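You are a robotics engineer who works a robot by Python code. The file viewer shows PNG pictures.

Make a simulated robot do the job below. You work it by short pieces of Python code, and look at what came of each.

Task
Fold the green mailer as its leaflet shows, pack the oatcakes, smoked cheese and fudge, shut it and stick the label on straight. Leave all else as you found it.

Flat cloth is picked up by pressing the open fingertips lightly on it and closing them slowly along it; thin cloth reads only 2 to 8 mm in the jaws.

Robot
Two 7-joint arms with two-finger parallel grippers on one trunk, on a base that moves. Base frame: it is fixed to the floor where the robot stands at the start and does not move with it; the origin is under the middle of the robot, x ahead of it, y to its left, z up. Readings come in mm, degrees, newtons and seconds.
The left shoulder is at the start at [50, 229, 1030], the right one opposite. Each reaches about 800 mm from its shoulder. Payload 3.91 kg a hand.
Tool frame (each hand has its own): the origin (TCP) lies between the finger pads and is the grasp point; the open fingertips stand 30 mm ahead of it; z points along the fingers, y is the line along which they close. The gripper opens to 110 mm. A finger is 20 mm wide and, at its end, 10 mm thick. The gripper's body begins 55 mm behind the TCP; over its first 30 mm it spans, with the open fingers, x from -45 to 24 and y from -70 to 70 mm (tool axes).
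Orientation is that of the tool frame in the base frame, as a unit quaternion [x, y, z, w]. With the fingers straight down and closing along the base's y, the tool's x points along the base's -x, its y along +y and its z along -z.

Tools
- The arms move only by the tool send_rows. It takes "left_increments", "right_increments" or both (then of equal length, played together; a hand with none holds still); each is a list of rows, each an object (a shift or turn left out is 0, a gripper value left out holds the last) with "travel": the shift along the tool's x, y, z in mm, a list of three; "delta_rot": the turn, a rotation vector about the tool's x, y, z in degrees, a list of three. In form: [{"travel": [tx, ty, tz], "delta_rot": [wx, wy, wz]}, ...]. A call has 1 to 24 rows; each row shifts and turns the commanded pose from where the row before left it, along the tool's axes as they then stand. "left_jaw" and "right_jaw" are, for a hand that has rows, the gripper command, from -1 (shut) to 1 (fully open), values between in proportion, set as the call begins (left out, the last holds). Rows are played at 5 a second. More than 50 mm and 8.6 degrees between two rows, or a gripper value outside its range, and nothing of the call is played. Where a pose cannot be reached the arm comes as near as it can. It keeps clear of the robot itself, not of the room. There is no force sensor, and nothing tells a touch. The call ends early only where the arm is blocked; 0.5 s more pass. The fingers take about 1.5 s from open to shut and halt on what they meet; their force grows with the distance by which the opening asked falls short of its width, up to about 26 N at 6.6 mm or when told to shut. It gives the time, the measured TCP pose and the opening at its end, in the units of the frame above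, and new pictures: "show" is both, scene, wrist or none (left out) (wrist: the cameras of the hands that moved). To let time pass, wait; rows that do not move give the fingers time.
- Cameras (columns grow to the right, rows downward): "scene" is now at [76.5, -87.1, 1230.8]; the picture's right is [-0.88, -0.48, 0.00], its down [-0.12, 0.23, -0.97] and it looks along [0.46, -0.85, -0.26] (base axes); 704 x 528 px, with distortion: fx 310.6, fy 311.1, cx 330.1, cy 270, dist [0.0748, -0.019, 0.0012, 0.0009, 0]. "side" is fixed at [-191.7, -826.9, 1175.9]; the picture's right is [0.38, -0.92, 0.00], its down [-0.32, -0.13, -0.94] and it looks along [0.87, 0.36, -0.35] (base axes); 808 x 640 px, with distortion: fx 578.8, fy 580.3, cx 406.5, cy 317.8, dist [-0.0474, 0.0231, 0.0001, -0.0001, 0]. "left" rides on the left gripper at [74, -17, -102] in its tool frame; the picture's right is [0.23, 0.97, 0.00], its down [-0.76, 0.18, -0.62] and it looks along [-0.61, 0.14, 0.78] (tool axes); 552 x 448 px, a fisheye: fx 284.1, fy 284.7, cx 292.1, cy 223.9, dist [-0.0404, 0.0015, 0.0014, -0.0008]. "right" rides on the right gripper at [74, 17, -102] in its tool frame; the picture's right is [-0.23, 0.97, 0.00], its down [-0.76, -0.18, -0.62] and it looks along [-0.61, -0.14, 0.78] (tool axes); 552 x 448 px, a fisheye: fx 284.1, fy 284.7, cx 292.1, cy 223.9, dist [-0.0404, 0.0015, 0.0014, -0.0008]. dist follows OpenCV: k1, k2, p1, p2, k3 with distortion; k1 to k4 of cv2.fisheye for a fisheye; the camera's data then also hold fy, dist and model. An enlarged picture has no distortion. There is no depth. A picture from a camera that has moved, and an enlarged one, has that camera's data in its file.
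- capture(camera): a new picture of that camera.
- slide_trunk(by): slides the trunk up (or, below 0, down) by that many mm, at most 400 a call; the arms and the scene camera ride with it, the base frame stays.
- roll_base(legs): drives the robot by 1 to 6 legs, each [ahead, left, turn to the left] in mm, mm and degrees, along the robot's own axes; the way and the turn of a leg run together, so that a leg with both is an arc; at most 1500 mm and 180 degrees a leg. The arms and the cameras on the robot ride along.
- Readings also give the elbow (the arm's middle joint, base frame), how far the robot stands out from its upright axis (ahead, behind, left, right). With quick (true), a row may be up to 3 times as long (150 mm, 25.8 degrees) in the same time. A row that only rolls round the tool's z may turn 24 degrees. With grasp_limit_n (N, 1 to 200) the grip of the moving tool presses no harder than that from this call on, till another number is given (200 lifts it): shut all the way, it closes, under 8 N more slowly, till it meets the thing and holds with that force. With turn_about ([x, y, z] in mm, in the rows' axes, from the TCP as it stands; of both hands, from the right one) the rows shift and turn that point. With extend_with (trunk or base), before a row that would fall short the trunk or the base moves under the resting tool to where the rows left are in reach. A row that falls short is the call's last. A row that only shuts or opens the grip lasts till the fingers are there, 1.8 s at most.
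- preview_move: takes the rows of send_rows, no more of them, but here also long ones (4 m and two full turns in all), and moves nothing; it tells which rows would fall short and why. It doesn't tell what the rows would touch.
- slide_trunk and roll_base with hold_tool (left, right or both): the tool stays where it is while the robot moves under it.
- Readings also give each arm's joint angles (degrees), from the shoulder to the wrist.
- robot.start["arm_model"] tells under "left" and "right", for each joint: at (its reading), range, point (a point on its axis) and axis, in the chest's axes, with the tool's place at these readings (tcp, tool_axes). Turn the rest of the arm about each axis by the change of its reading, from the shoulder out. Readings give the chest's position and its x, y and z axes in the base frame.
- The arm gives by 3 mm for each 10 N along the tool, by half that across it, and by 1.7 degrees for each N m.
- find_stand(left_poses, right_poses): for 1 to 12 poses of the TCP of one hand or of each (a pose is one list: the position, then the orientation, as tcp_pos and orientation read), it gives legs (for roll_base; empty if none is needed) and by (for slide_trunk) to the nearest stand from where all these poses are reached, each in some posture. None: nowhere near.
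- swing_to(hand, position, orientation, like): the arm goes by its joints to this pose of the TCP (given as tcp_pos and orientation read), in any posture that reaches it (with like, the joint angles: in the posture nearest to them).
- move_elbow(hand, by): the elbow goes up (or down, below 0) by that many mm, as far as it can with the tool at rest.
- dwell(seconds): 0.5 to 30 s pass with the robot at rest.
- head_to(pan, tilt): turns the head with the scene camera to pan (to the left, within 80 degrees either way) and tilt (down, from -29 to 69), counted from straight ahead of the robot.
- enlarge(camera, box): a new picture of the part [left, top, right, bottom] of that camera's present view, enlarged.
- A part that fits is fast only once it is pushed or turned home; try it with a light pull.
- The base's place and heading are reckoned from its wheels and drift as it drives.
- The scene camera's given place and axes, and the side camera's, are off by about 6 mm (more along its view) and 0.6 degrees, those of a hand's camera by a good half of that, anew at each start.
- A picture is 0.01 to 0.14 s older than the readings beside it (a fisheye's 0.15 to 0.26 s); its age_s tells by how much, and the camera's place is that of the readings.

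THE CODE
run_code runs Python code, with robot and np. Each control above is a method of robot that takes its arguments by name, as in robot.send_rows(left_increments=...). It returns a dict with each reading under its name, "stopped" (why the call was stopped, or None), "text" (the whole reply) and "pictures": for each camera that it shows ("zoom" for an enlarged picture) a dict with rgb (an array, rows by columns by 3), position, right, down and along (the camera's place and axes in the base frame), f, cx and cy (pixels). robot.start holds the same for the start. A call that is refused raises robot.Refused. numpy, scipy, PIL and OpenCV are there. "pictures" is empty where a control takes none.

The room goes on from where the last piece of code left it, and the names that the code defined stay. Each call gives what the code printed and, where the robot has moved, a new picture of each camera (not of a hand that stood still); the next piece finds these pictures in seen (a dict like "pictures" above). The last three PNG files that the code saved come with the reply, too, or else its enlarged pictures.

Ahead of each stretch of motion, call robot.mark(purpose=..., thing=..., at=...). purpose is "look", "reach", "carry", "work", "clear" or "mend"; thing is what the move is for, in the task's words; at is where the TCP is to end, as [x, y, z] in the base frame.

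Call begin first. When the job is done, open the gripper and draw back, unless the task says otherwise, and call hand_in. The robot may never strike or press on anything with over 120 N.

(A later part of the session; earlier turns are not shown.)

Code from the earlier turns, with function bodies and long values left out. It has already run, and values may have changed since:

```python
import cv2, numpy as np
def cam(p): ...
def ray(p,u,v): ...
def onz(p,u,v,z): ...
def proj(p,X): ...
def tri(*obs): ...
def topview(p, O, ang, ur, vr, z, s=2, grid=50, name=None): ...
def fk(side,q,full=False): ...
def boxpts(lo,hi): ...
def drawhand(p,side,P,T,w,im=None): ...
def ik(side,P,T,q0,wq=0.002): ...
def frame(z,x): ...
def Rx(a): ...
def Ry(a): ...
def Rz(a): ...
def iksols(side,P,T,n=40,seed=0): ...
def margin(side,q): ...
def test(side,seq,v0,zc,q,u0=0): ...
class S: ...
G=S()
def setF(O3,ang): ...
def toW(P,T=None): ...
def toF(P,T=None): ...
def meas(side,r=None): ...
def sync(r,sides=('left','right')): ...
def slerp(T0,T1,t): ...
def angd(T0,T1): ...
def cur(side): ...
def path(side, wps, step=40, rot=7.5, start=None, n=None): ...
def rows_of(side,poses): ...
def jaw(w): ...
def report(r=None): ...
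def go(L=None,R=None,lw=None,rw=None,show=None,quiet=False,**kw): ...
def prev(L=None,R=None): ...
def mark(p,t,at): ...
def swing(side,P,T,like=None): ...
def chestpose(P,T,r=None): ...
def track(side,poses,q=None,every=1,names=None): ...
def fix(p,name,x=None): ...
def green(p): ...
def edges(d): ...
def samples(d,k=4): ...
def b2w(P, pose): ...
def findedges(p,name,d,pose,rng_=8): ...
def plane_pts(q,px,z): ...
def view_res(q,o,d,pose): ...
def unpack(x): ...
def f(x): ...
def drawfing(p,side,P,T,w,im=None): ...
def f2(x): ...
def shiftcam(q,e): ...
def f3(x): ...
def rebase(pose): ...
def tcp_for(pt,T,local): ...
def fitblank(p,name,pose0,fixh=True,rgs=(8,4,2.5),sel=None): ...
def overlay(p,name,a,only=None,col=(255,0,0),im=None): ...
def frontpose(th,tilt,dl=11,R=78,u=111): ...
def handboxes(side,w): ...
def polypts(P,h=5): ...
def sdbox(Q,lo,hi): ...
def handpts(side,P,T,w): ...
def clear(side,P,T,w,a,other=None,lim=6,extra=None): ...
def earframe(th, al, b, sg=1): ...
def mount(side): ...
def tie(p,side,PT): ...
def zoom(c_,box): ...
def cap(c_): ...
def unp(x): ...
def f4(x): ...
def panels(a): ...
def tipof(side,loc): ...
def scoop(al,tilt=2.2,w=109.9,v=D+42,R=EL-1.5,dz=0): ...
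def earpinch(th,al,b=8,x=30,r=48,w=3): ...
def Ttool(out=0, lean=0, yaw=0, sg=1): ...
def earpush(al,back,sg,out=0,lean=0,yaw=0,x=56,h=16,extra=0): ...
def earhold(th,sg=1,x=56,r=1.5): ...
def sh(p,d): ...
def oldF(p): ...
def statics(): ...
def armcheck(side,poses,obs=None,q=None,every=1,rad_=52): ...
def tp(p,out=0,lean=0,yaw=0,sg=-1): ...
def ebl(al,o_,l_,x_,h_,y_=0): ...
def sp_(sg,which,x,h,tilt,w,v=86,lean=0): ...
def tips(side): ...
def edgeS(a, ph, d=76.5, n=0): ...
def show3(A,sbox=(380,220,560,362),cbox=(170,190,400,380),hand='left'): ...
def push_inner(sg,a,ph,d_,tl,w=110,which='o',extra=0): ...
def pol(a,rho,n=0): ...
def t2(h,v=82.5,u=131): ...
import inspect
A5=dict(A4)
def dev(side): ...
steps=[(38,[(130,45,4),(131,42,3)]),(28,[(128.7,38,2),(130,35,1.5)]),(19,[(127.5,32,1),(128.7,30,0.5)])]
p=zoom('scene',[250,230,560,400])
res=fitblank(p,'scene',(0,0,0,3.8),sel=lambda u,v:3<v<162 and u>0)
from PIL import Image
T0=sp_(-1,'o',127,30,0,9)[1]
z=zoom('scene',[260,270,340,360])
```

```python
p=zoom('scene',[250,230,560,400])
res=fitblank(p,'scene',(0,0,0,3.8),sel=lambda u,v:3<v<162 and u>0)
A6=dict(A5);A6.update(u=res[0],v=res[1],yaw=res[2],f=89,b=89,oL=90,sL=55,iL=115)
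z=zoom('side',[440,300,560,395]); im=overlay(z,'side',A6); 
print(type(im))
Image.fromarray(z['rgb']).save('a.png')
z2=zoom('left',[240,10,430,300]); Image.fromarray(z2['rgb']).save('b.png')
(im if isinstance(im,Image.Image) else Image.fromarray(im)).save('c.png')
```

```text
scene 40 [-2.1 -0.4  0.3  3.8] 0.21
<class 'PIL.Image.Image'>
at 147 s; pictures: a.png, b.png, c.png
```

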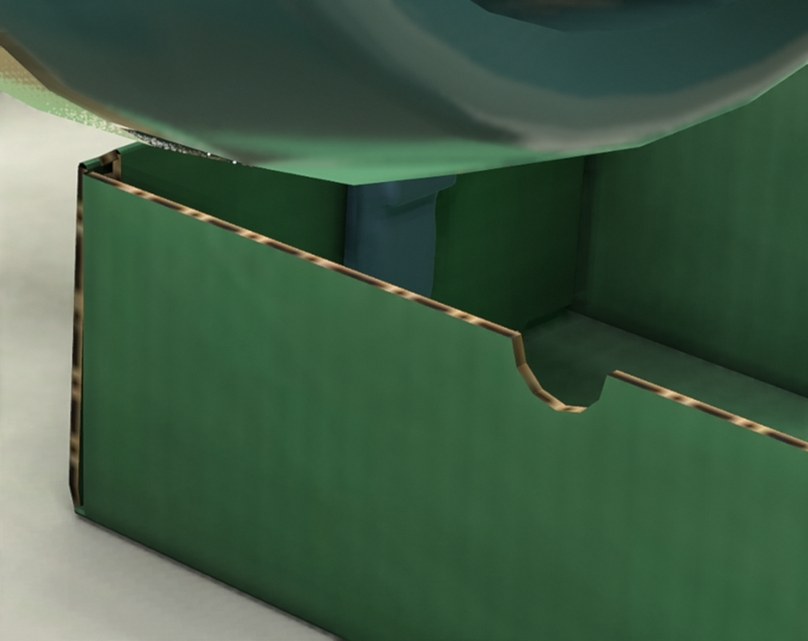

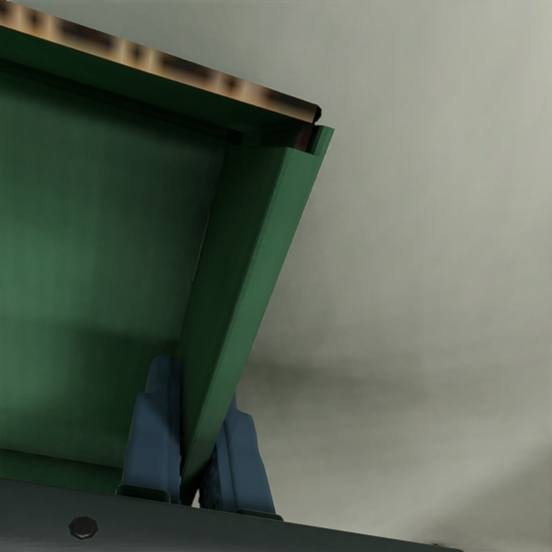

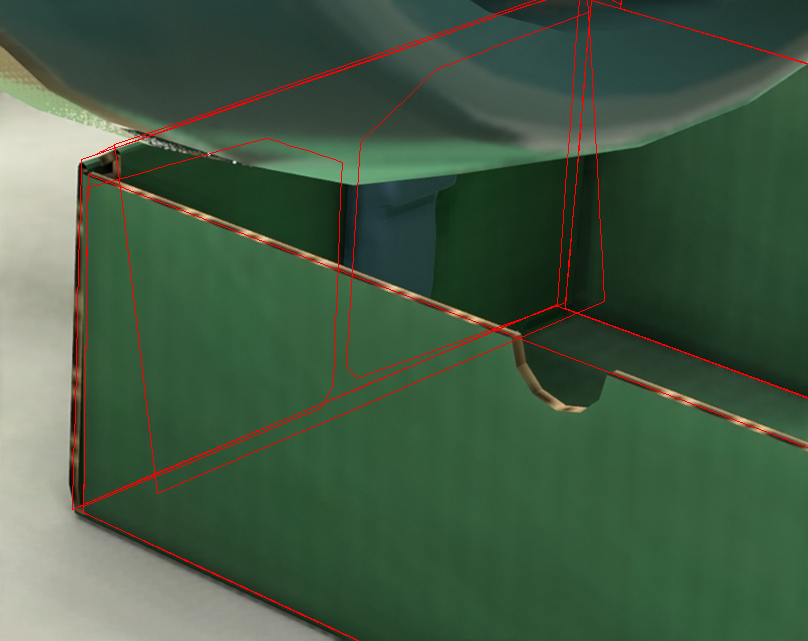

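```python
def bp(p,px,h):
    return np.round(toF(onz(p,px,toW([0,0,h])[2])),1)
try:
    for nm,px,h in [('inner top front corner',(288,148),86),('strip outer',(312,154),83),('outer top corner',(334,128),83),('outer edge mid',(240,385),83),('inner foot front',(225,143),5),('inner foot mid',(184,330),5),('front wall corner',(320,108),80)]:
        print(nm,bp(z2,px,h))
except Exception as e: print(e)
```

```text
onz() missing 1 required positional argument: 'z'
at 147 s; pictures: none, as the robot has not moved
```

```python
def bp(p,px,h):
    return np.round(toF(onz(p,px[0],px[1],toW(np.array([0,0,h]))[2])),1)
print({k:(v if k!='rgb' else v.shape) for k,v in z2.items()})
for nm,px,h in [('inner top front corner',(288,148),86),('strip outer',(312,154),83),('outer top corner',(334,128),83),('outer edge mid',(240,385),83),('inner foot front',(225,143),5),('inner foot mid',(184,330),5),('front wall corner',(320,108),80),('inner tip',(177,357),33),('inner tip outer',(157,357),33)]:
    print(nm,bp(z2,px,h))
P,T=toF(*meas('left'))
im=overlay(z2,'left',A6); im=drawfing(z2,'left',P,T,16.2,im); im.resize((1104,1104)).save('a.png')
z3=zoom('left',[240,150,360,280]); Image.fromarray(z3['rgb']).save('b.png')
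```

```text
{'position': array([ 517.98, -616.7 ,  963.74]), 'right': array([ 0.22,  0.98, -0.01]), 'down': array([ 0.77, -0.16,  0.62]), 'along': array([ 0.6 , -0.15, -0.78]), 'f': 389.3, 'cx': 182.4, 'cy': 433.8, 'age_s': 0.181, 'rgb': (552, 552, 3)}
inner top front corner [-119.2    7.2   86. ]
strip outer [-124.1    7.    83. ]
outer top corner [-126.2    2.9   83. ]
outer edge mid [-126.7   53.6   83. ]
inner foot front [-115.3    9.8    5. ]
inner foot mid [-117.    76.2    5. ]
front wall corner [-123.5    0.8   80. ]
inner tip [-114.4   75.3   33. ]
inner tip outer [-107.1   77.1   33. ]
at 147 s; pictures: a.png, b.png
```

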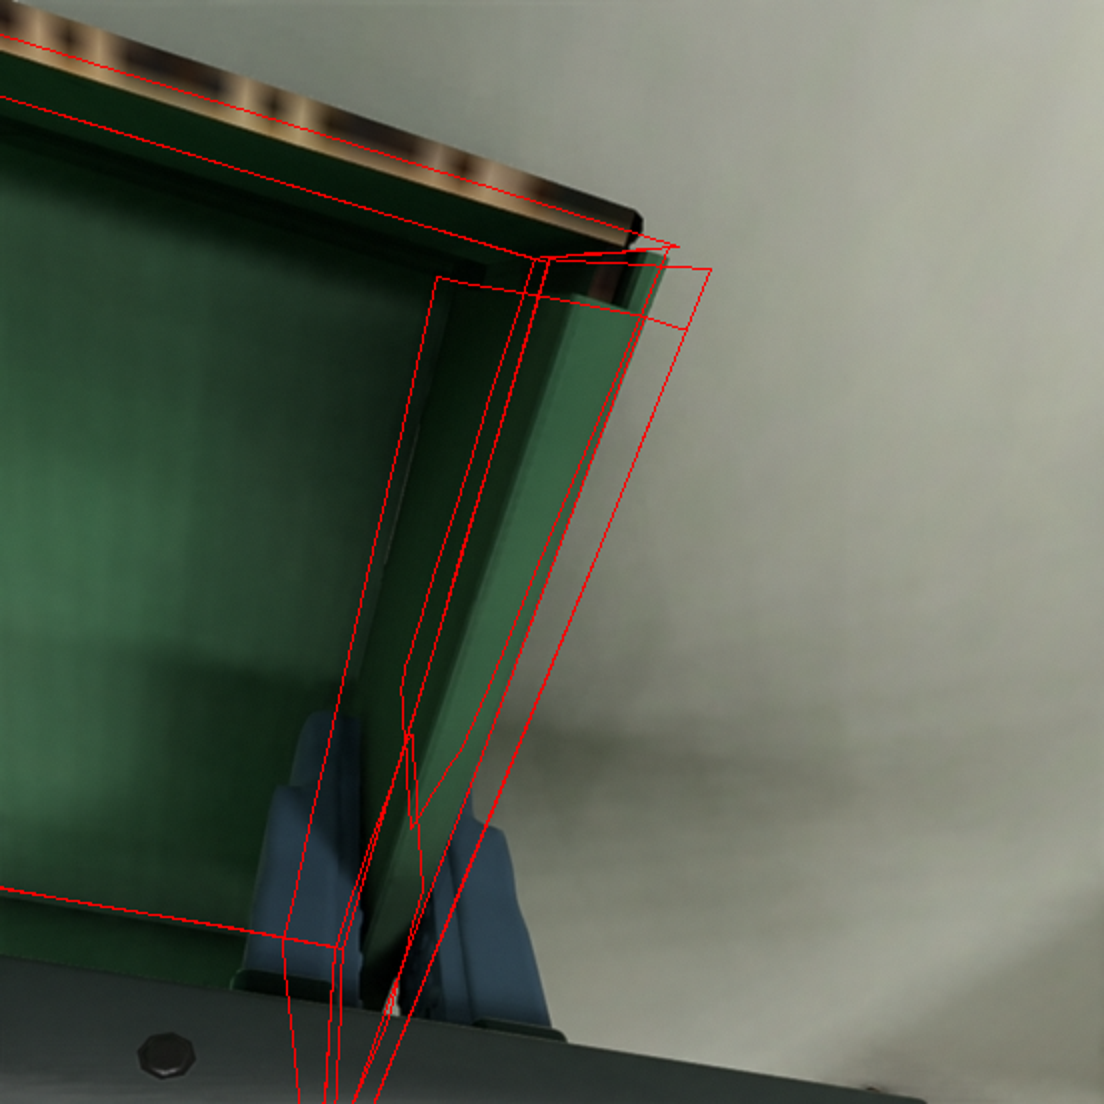

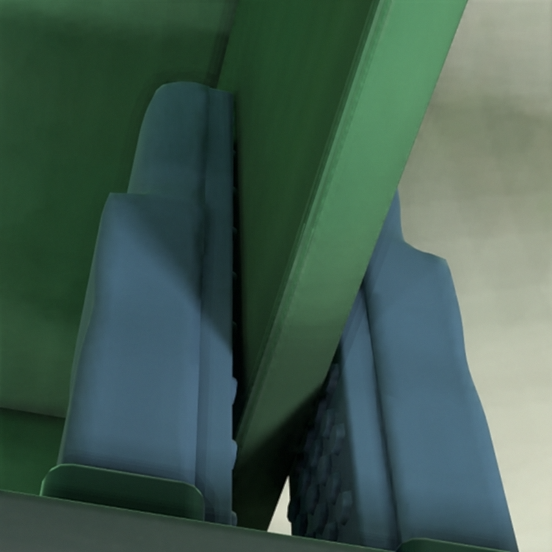

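```python
r=robot.capture(camera='left')
print(r.keys()); print(r['text'][:1500])
```

```text
dict_keys(['stopped', 'text', 'taken', 'pictures'])
taken
at 147 s; pictures: none, as the robot has not moved
```

```python
p=r['pictures']['left']; print({k:v for k,v in p.items() if k!='rgb'})
def tcp_from_cam(p,side):
    sg=-1 if side=='left' else 1
    Rc=np.array([[-sg*0.23,0.97,0],[-0.76,-sg*0.18,-0.62],[-0.61,-sg*0.14,0.78]]).T
    U,_,Vt=np.linalg.svd(Rc);Rc=U@Vt
    Rw=np.array([p['right'],p['down'],p['along']]).T
    T=Rw@Rc.T
    return np.array(p['position'])-T@np.array([74,sg*17,-102]),T
Pw,Tw=tcp_from_cam(p,'left'); print(np.round(toF(Pw),1))
Pw,Tw=tcp_from_cam(robot.capture(camera='right')['pictures']['right'],'right'); print(np.round(toF(Pw),1))
r=robot.dwell(seconds=0.5); G.last=r; report(); tips('left')
```

```text
{'position': array([ 520.4, -614. ,  959.7]), 'right': array([0.22, 0.98, 0.  ]), 'down': array([ 0.76, -0.17,  0.62]), 'along': array([ 0.61, -0.13, -0.78]), 'f': 284.1, 'cx': 292.1, 'cy': 223.9, 'fy': 284.7, 'dist': array([-0.04,  0.  ,  0.  , -0.  ]), 'model': 'fisheye', 'age_s': 0.181}
[-123.3   82.8   59.2]
[127.4  80.9 105.4]
left  P[-124.8   82.1   59.6] dev[-1.2 -0.4  1.6] rot[0.1 0.1 0. ] w=9.2 q=[  78.   26.  -93.   95. -101.   84. -114.] el=[-385.  -58.  288.]
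right P[127.1  81.6 105. ] dev[-2.4 -0.7  4.5] rot[-0.1 -0.1 -0.2] w=29.2 q=[  76.   46.  -83.  109. -100.   91.  -22.] el=[395. -47. 294.]
t 147.8 stopped None chest [ -13.9 -362.3  347.4]
outer tip [-129.5   82.2   29.6] inner tip [-120.3   82.2   29.6]
at 148 s; pictures: scene, side
```

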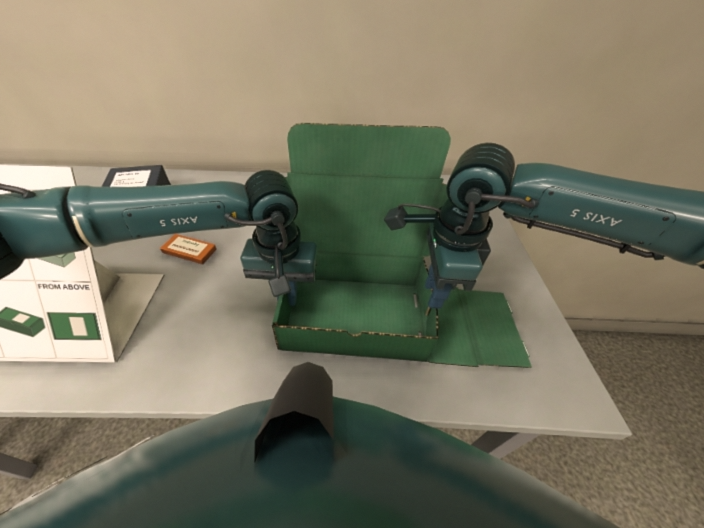

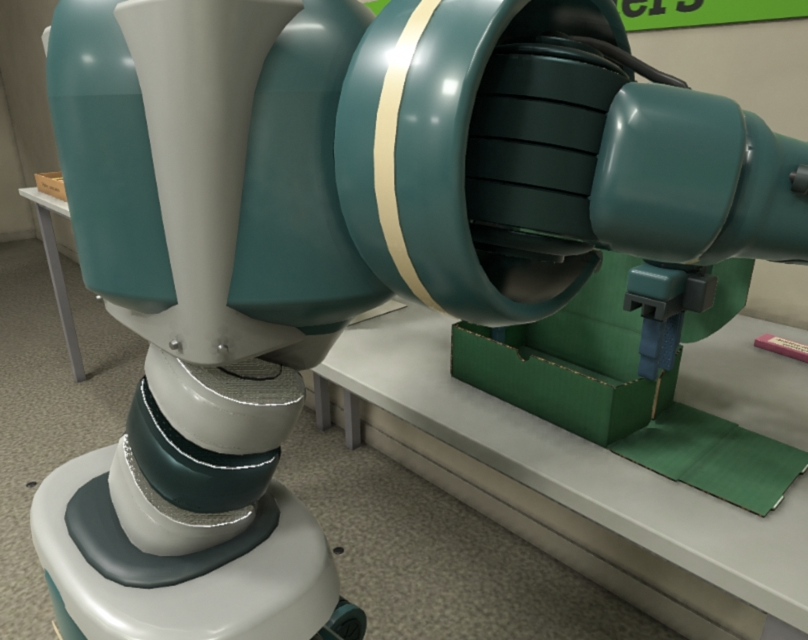

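```python
z=zoom('side',[440,305,490,345]); Image.fromarray(z['rgb']).save('a.png')
mark('work','mailer: press left inner wall down into its slots',[-124.6,82.3,52])
r=go(L=[(np.array([-124.6,82.3,55.]),T0),(np.array([-124.6,82.3,52.]),T0),(np.array([-124.6,82.3,50.]),T0)])
tips('left')
z=zoom('side',[440,305,490,345]); Image.fromarray(z['rgb']).save('b.png')
z=zoom('left',[240,10,430,300]); Image.fromarray(z['rgb']).save('c.png')
```

```text
left  P[-125.    82.1   59.4] dev[-0.4 -0.2  9.4] rot[0.1 0.  0.1] w=8.4 q=[  78.   26.  -93.   95. -101.   83. -114.] el=[-385.  -58.  288.]
right P[127.2  81.5 105. ] dev[-2.3 -0.8  4.5] rot[ 0.1  0.1 -0.1] w=29.2 q=[  76.   46.  -83.  109. -100.   90.  -22.] el=[395. -47. 294.]
t 148.7 stopped None chest [ -13.1 -360.6  348.9]
outer tip [-129.2   82.2   29.4] inner tip [-120.8   82.2   29.4]
at 149 s; pictures: scene, side, a.png, b.png, c.png
```

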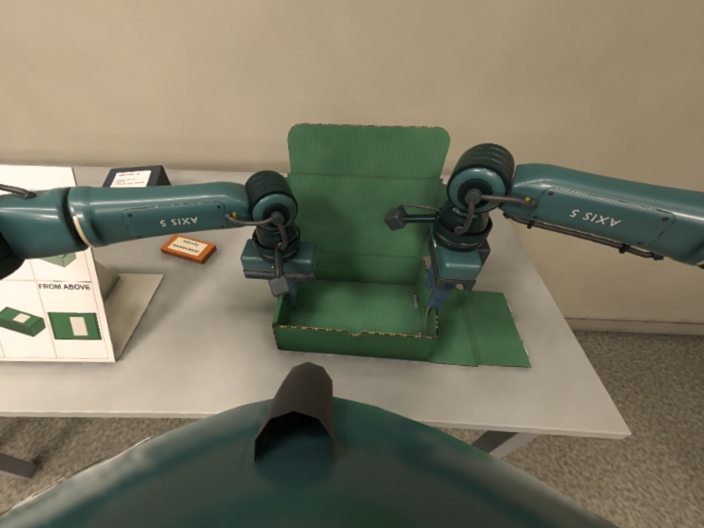

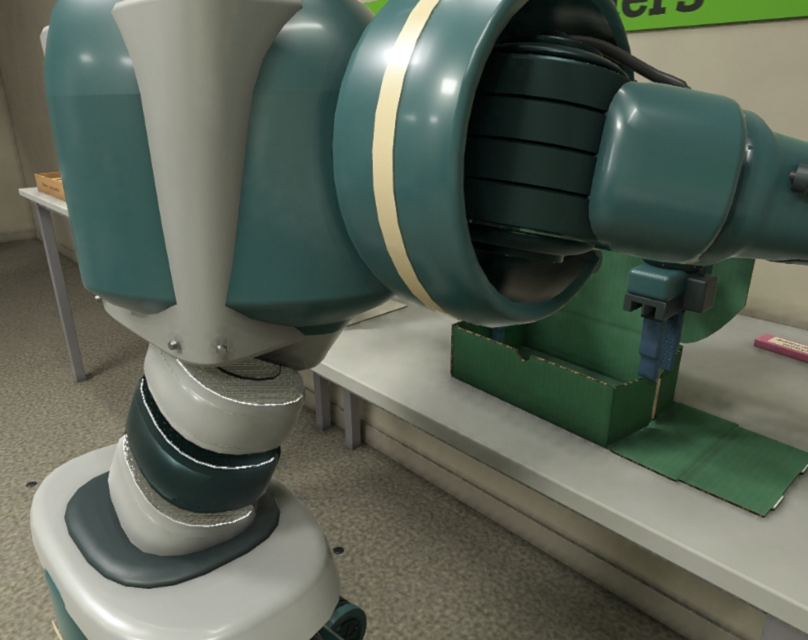

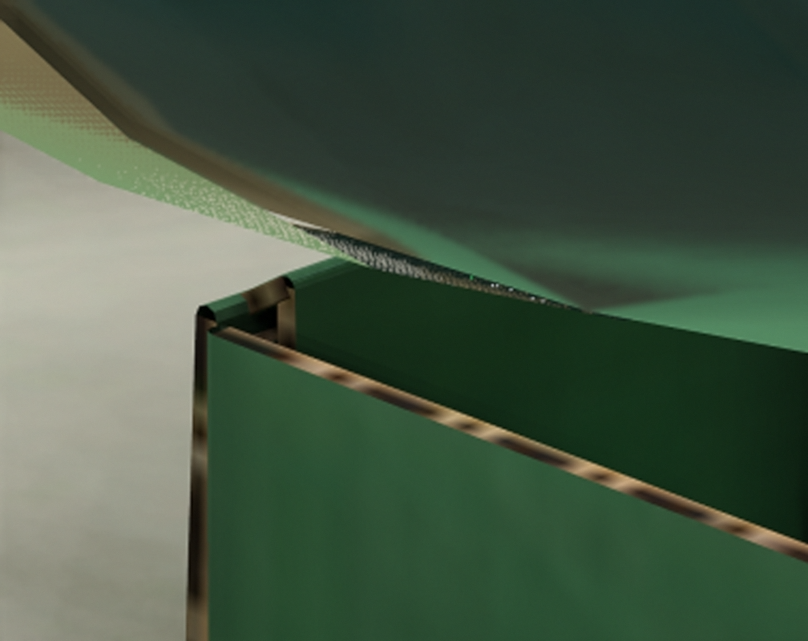

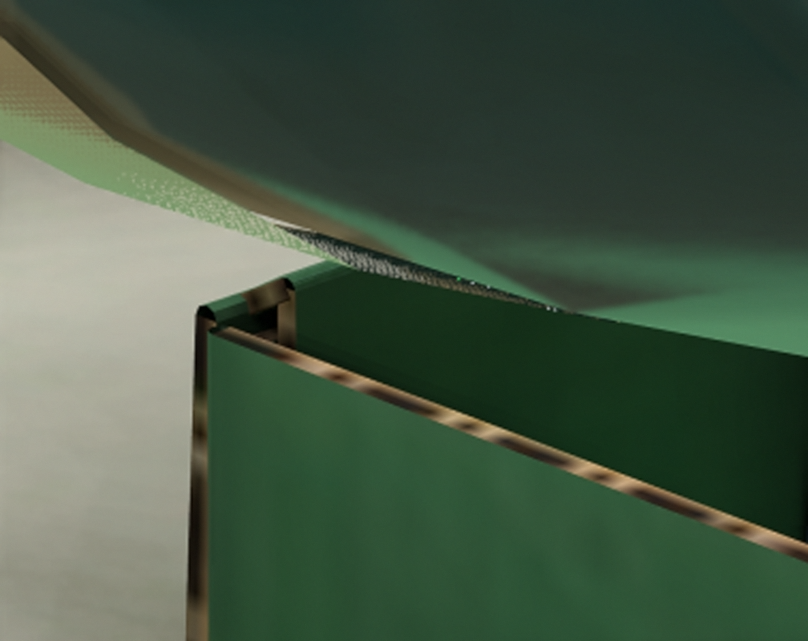

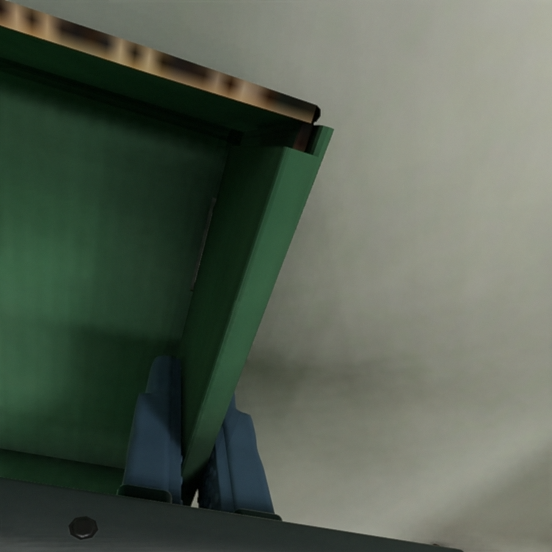

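```python
print(G.last['text'])
z=zoom('left',[270,60,340,160]); Image.fromarray(z['rgb']).save('a.png')
z=zoom('scene',[280,280,320,335]); Image.fromarray(z['rgb']).save('b.png')
z=zoom('right',[120,0,400,120]); Image.fromarray(z['rgb']).save('c.png')
```

```text
time: 148.7
left_tcp_pos: [594.5, -628.7, 857.8]
left_orientation: [0.221, 0.975, 0.0, 0.001]
left_gripper_width: 8.4
left_joint angles: [78.2, 25.7, -92.6, 94.9, -101.2, 83.4, -114.5]
left_elbow: [580.1, -333.9, 1086.0]
right_tcp_pos: [484.7, -855.8, 903.4]
right_orientation: [0.847, 0.532, 0.001, 0.0]
right_gripper_width: 29.2
right_joint angles: [76.0, 45.5, -82.8, 109.0, -100.2, 90.5, -22.3]
right_elbow: [252.4, -1041.8, 1092.0]
left joints allow a turn about the tool's z of: [50.0, -300.0]
trunk travel left (down, up): [-369.0, 134.0]
robot x, y, heading: [150.5, -540.6, -20.6]
stands out: [496.0, 295.0, 404.0, 499.0]
chest position: [147.0, -537.9, 1147.3]
chest axes: [[0.9345, -0.356, 0.0019], [0.356, 0.9345, -0.0001], [-0.0018, 0.0007, 1.0]]
head pan, tilt: [0.0, 48.0]
at 149 s; pictures: a.png, b.png, c.png
```

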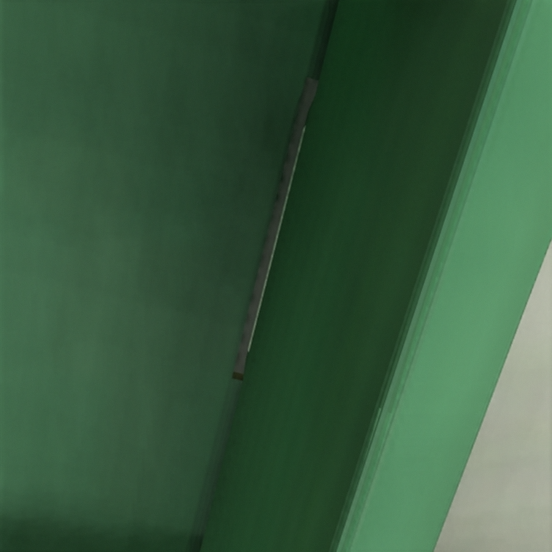

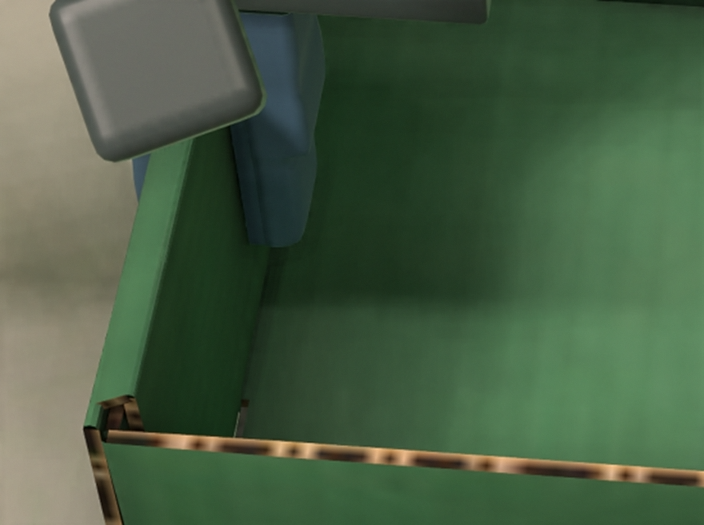

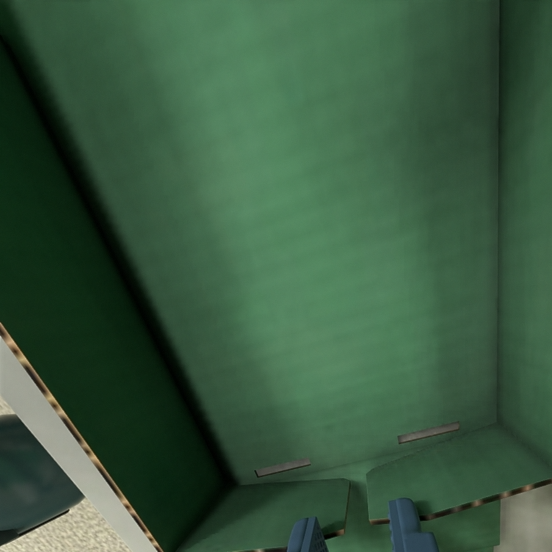

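```python
_known=('time','left_','right_','left joints','right joints','trunk travel','robot x','stands out','chest','head pan')
def odd(r):
    for l in r['text'].split('\n'):
        if l.strip() and not l.startswith(_known): print('>>',l)
_go0=go
def go(*a,**k):
    r=_go0(*a,**k); odd(r); return r
r=go(L=[(np.array([-124.6,82.3,49.]),T0),(np.array([-124.6,82.3,47.5]),T0),(np.array([-124.6,82.3,46.]),T0),(np.array([-124.6,82.3,46.]),T0)],grasp_limit_n=8)
tips('left')
def look3():
    z=zoom('side',[440,305,490,345]); Image.fromarray(z['rgb']).save('a.png')
    z=zoom('left',[270,60,340,160]); Image.fromarray(z['rgb']).save('b.png')
look3()
```

```text
left  P[-123.9   81.9   58.5] dev[ 0.7 -0.4 12.5] rot[0.1 0.  0.1] w=9.3 q=[  78.   26.  -93.   95. -101.   83. -115.] el=[-385.  -56.  286.]
right P[127.3  81.4 105. ] dev[-2.2 -0.9  4.5] rot[ 0.2  0.  -0.2] w=29.1 q=[  76.   46.  -83.  109. -100.   90.  -22.] el=[395. -47. 294.]
t 149.6 stopped None chest [ -13.1 -361.   348.8]
outer tip [-128.6   81.9   28.5] inner tip [-119.3   82.    28.5]
at 150 s; pictures: scene, side, a.png, b.png
```

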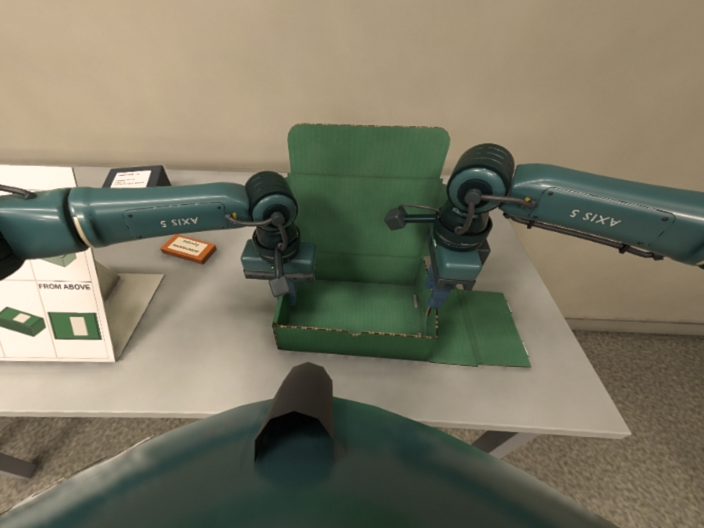

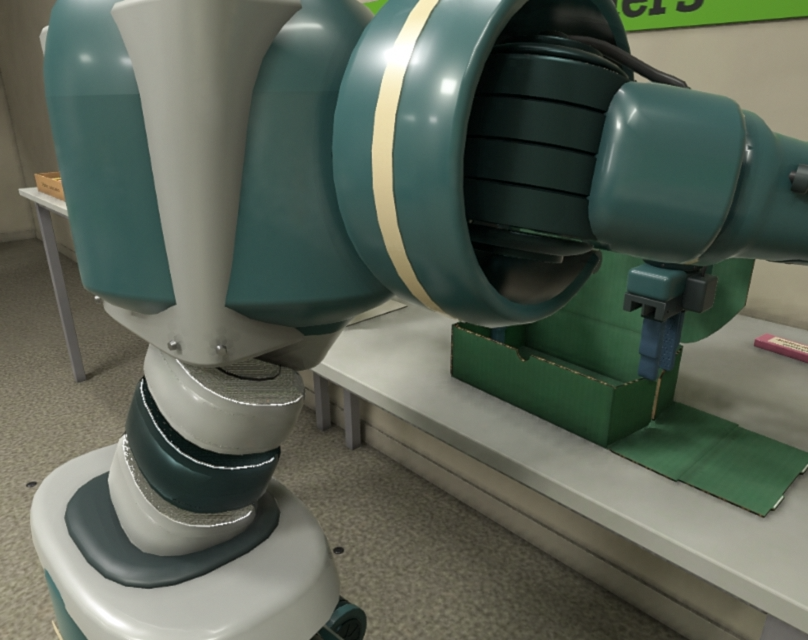

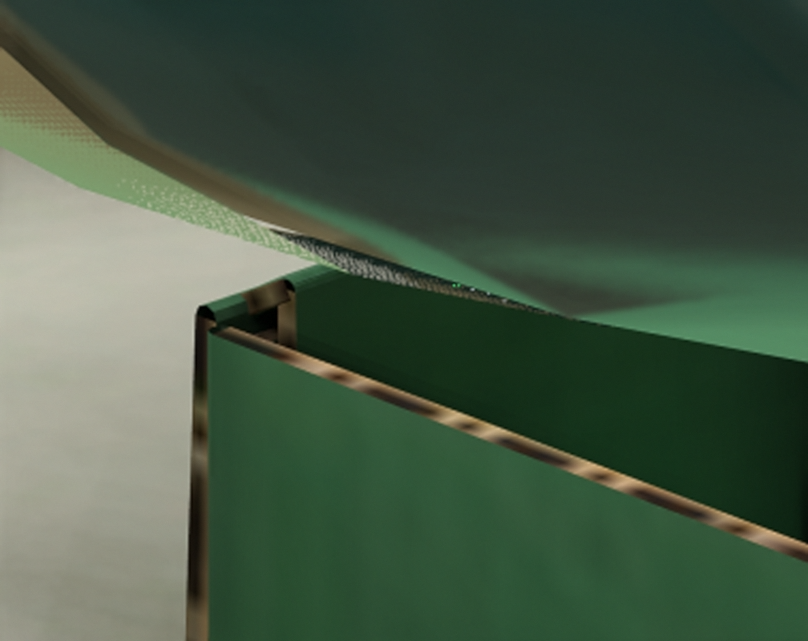

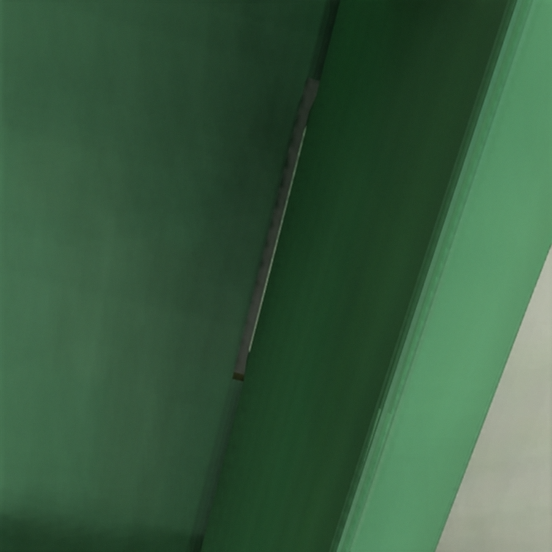

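```python
r=go(L=[(np.array([-124.6,82.3,46.]),T0)]*3,grasp_limit_n=5)
tips('left')
look3()
```

```text
left  P[-123.9   82.    58. ] dev[ 0.7 -0.3 12. ] rot[0.1 0.  0.1] w=8.9 q=[  78.   26.  -93.   95. -101.   83. -115.] el=[-385.  -56.  286.]
right P[127.3  81.4 105. ] dev[-2.2 -0.9  4.5] rot[ 0.2  0.  -0.2] w=29.1 q=[  76.   46.  -83.  109. -100.   90.  -22.] el=[395. -47. 294.]
t 150.3 stopped None chest [ -13.1 -360.9  348.7]
outer tip [-128.3   82.1   28. ] inner tip [-119.4   82.1   28. ]
at 150 s; pictures: scene, side, a.png, b.png
```

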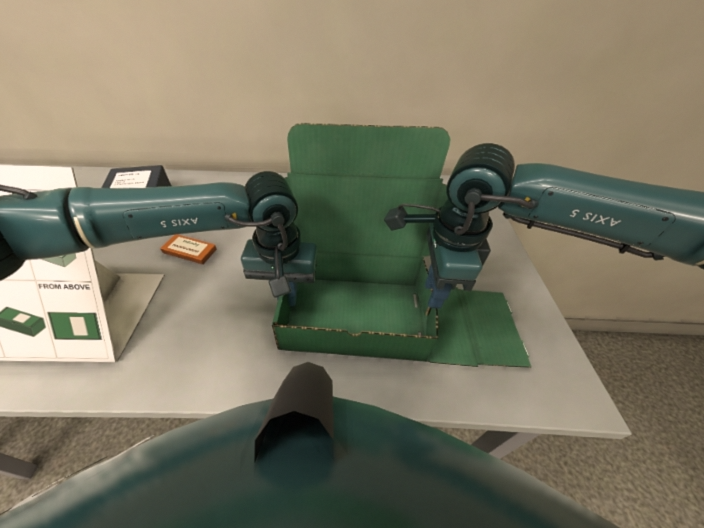

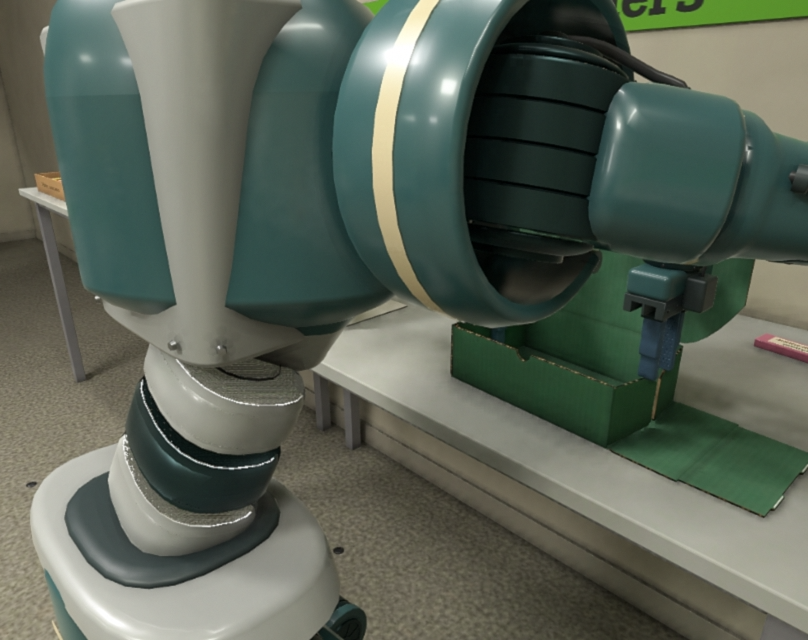

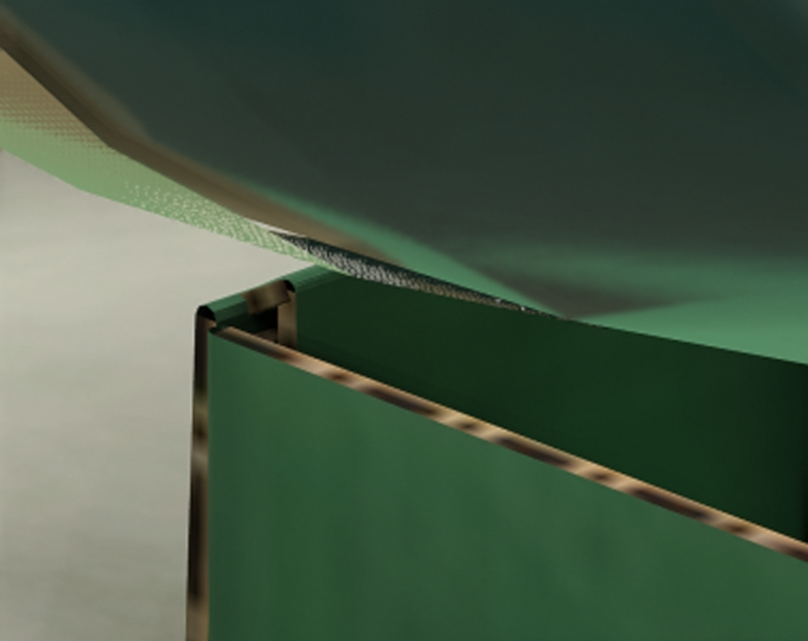

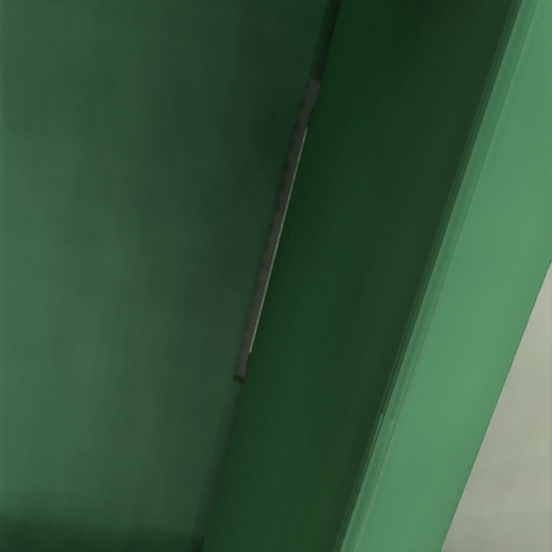

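```python
p=zoom('scene',[250,230,560,400])
res=fitblank(p,'scene',(0,0,0,3.8),sel=lambda u,v:3<v<162 and u>0)
A6.update(u=res[0],v=res[1],yaw=res[2],f=89,b=89,oL=90,sL=90,iL=90)
z=zoom('side',[445,312,475,336]); im=overlay(z,'side',A6,only=None); im.save('a.png')
Image.fromarray(z['rgb']).save('b.png')
z=zoom('scene',[266,316,292,336]); Image.fromarray(z['rgb']).save('c.png')
```

```text
scene 40 [-2.1 -0.4  0.2  3.8] 0.26
at 150 s; pictures: a.png, b.png, c.png
```

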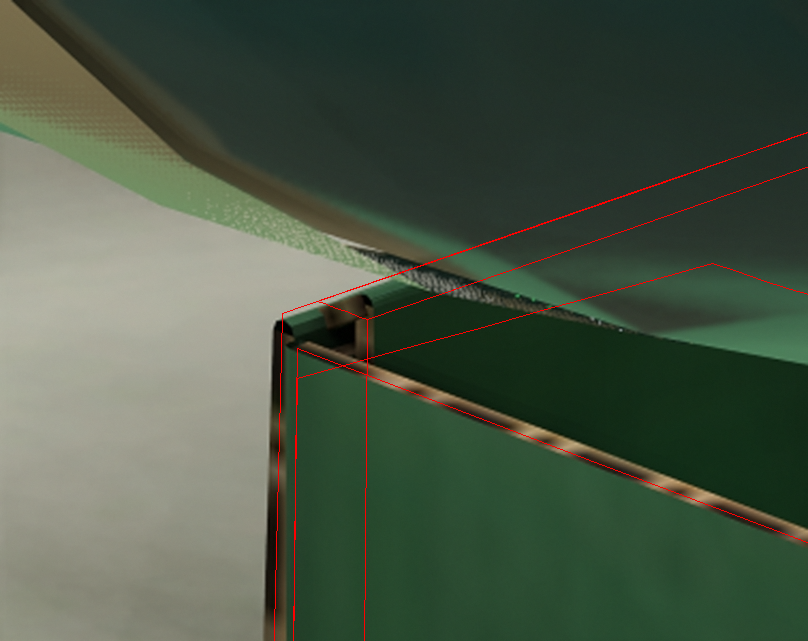

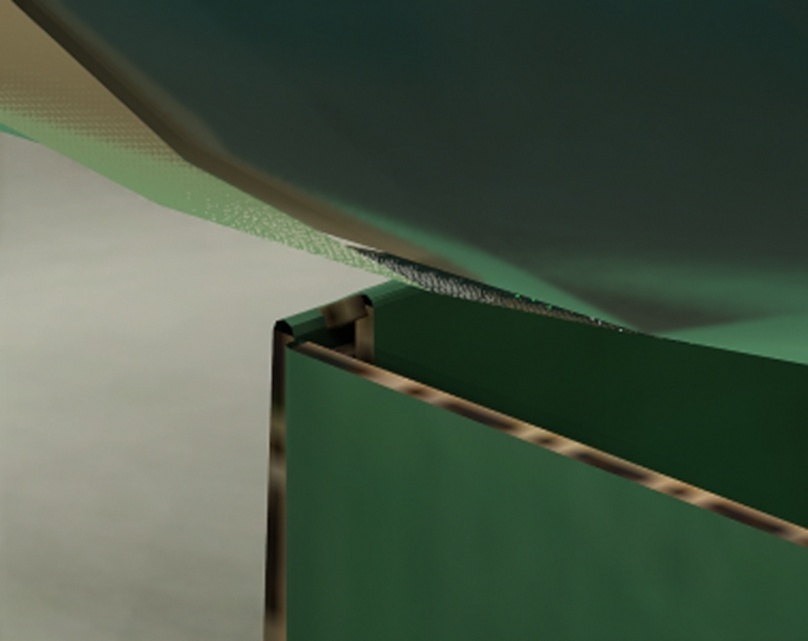

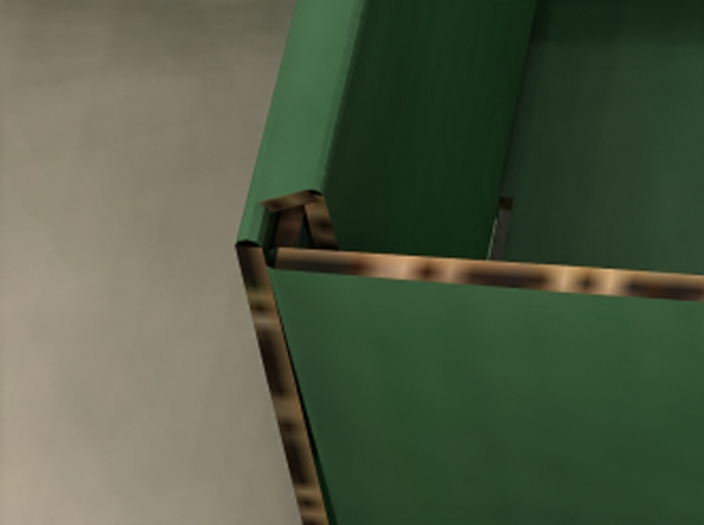

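```python
r=go(L=[(np.array([-124.3,82.3,46.]),T0)]*3,lw=16)
tips('left')
look3()
z=zoom('left',[240,10,430,300]); Image.fromarray(z['rgb']).save('c.png')
```

```text
left  P[-123.7   80.9   46.1] dev[ 0.6 -1.4  0.1] rot[-0.4  0.   0.1] w=15.9 q=[  77.   26.  -93.   94. -102.   82. -115.] el=[-387.  -60.  281.]
right P[127.4  81.6 104.7] dev[-2.1 -0.7  4.2] rot[-0.1  0.1  0.1] w=28.7 q=[  76.   46.  -83.  109. -100.   91.  -22.] el=[395. -47. 294.]
t 151.3 stopped None chest [ -12.7 -360.7  346.3]
outer tip [-131.7   80.6   16.1] inner tip [-115.8   80.7   16.1]
at 151 s; pictures: scene, left, side, a.png, b.png, c.png
```

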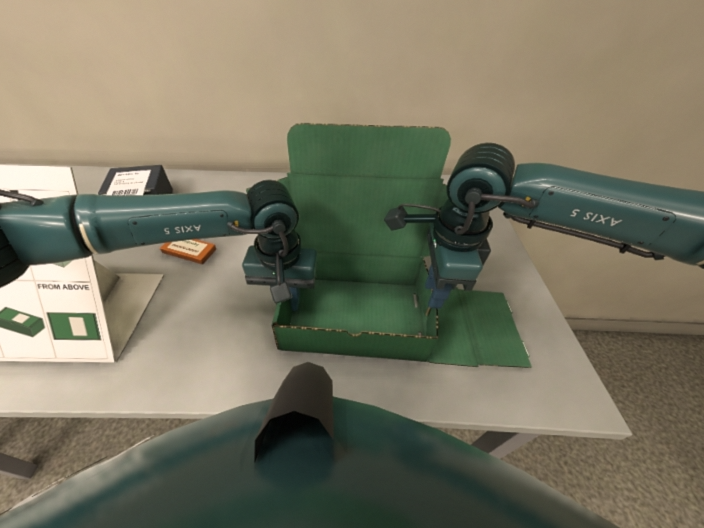

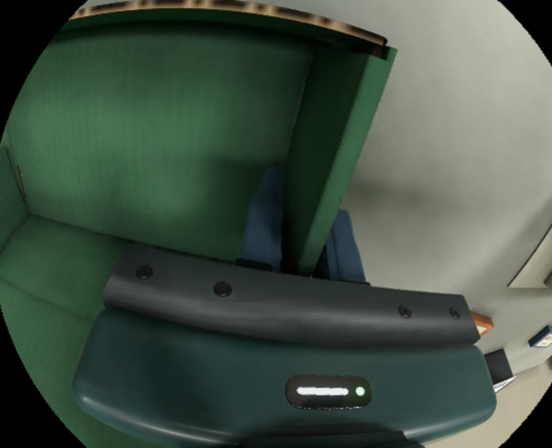

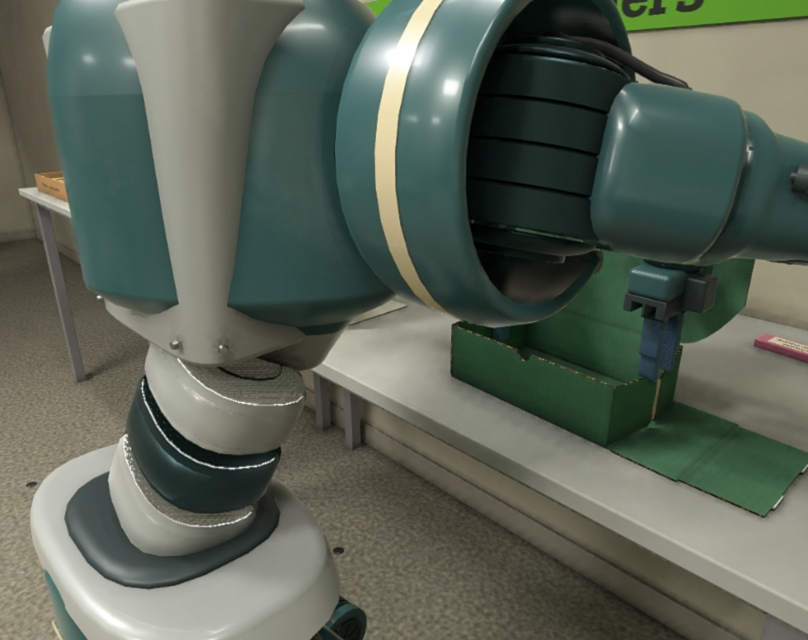

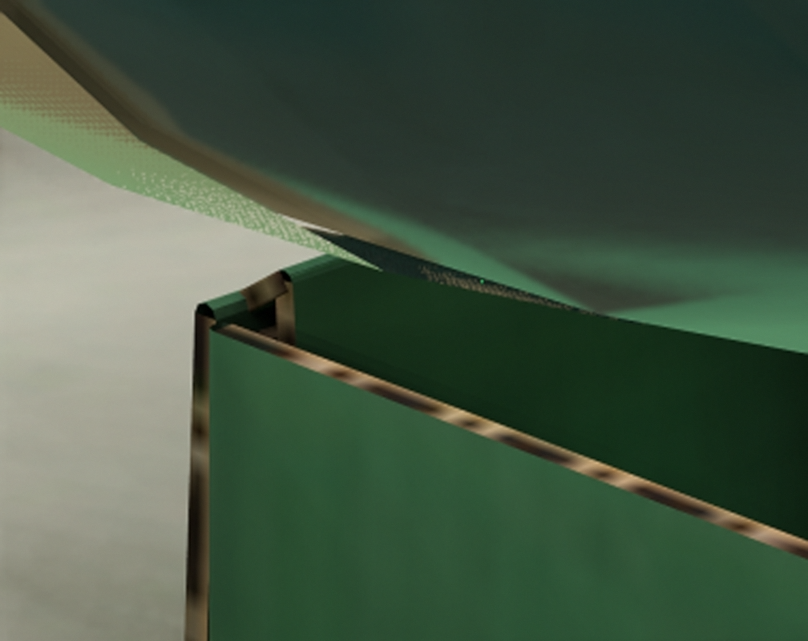

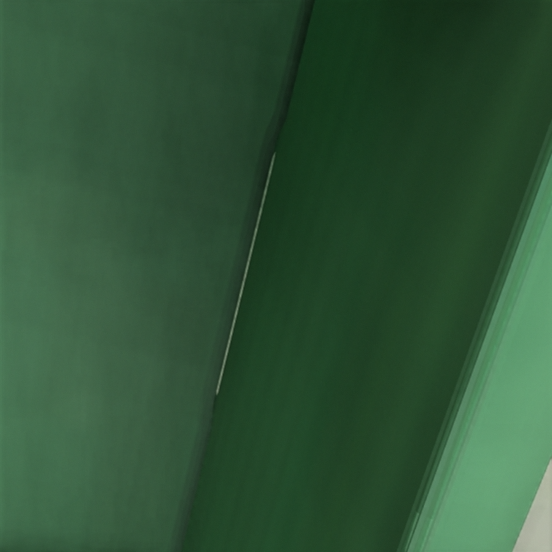

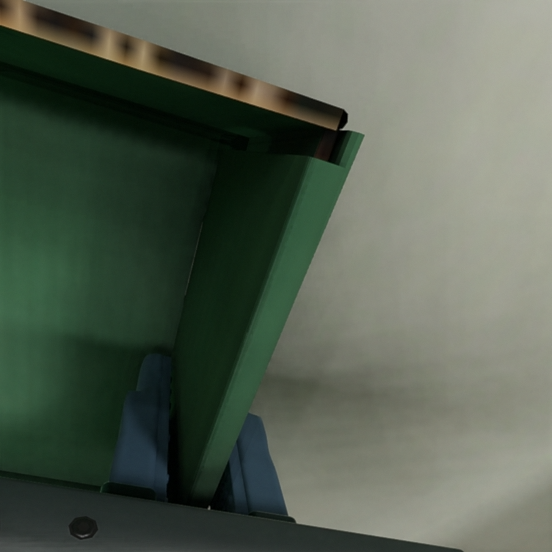

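```python
for ln in (21,-21):
    T=Ttool(0,ln,0,-1); print(ln,np.round(T,2).tolist())
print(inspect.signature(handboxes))
try:
    hb=handboxes('left',11.5)
    print(hb)
except Exception as e: print(e)
```

```text
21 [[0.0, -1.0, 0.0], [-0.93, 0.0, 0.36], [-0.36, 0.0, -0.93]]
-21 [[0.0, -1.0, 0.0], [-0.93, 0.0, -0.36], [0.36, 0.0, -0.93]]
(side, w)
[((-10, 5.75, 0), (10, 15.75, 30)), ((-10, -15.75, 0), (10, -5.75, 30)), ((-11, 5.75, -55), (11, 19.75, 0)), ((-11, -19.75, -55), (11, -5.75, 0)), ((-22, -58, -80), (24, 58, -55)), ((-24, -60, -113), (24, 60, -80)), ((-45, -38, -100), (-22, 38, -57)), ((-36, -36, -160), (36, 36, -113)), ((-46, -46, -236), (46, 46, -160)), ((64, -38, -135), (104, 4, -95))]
at 151 s; pictures: none, as the robot has not moved
```

```python
def leanpose(x,vtip,htip,ln,sg=-1):
    T=Ttool(0,ln,0,sg); return (np.array([sg*x,vtip,htip])-30*T[:,2],T)
L=[leanpose(124.8,82,16.5,7),leanpose(125.3,83,17.5,14),leanpose(125.3,84,18.5,21)]
for P,T in L+[leanpose(125.3,84,13,21)]:
    print(np.round(P,1),np.round(P+T@np.array([24,0,-55]),1),clear('left',P,T,11.5,A6,lim=6))
print(prev(L=L+[leanpose(125.3,84,5,21)]))
mark('work','mailer: press top of left inner wall down with the palm',leanpose(125.3,84,13,21)[0])
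r=go(L=L,lw=11.5,grasp_limit_n=200)
tips('left')
look3()
z=zoom('left',[240,100,430,300]); Image.fromarray(z['rgb']).save('c.png')
```

```text
[-124.8   78.3   46.3] [-124.8   47.8   97.9] f-/efL:2 F-/efL:2 f+/ebL:2 F+/ebL:2 f+/oL:1 F+/oL:1 F+/sL:1 F-/sL:1 f-/iL:1 F-/iL:1
[-125.3   75.7   46.6] [-125.3   39.1   94.2] f-/efL:1 F-/efL:1 f+/ebL:2 F+/ebL:2 f+/oL:2 F+/oL:2 F+/sL:2 F-/sL:0 f-/iL:0 F-/iL:0
[-125.3   73.2   46.5] [-125.3   31.1   89.3] f-/efL:1 F-/efL:1 f+/ebL:2 F+/ebL:4 f+/oL:2 F+/oL:2 rail/oL:5 F+/sL:2 F-/sL:0 rail/sL:5 f-/iL:0 F-/iL:0 rail/iL:5
[-125.3   73.2   41. ] [-125.3   31.1   83.8] f-/base:6 f-/efL:1 F-/efL:1 f+/ebL:2 F+/ebL:3 f+/oL:2 F+/oL:2 rail/oL:0 F+/sL:2 F-/sL:0 rail/sL:0 f-/iL:0 F-/iL:0 rail/iL:0
every row is in reach
None
left  P[-125.9   71.6   47.8] dev[-0.6 -1.6  1.3] rot[0.  0.  0.2] w=11.2 q=[  77.   31.  -99.  111. -128.   76.  -97.] el=[-408.  -70.  285.]
right P[128.1  82.  104.1] dev[-1.4 -0.3  3.6] rot[-0.   0.2  0.1] w=29.7 q=[  76.   46.  -83.  109. -100.   90.  -22.] el=[400. -48. 295.]
t 152.3 stopped None chest [ -13.4 -361.1  351.2]
outer tip [-131.5   82.4   19.8] inner tip [-120.3   82.4   19.8]
at 152 s; pictures: scene, left, side, a.png, b.png, c.png
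```

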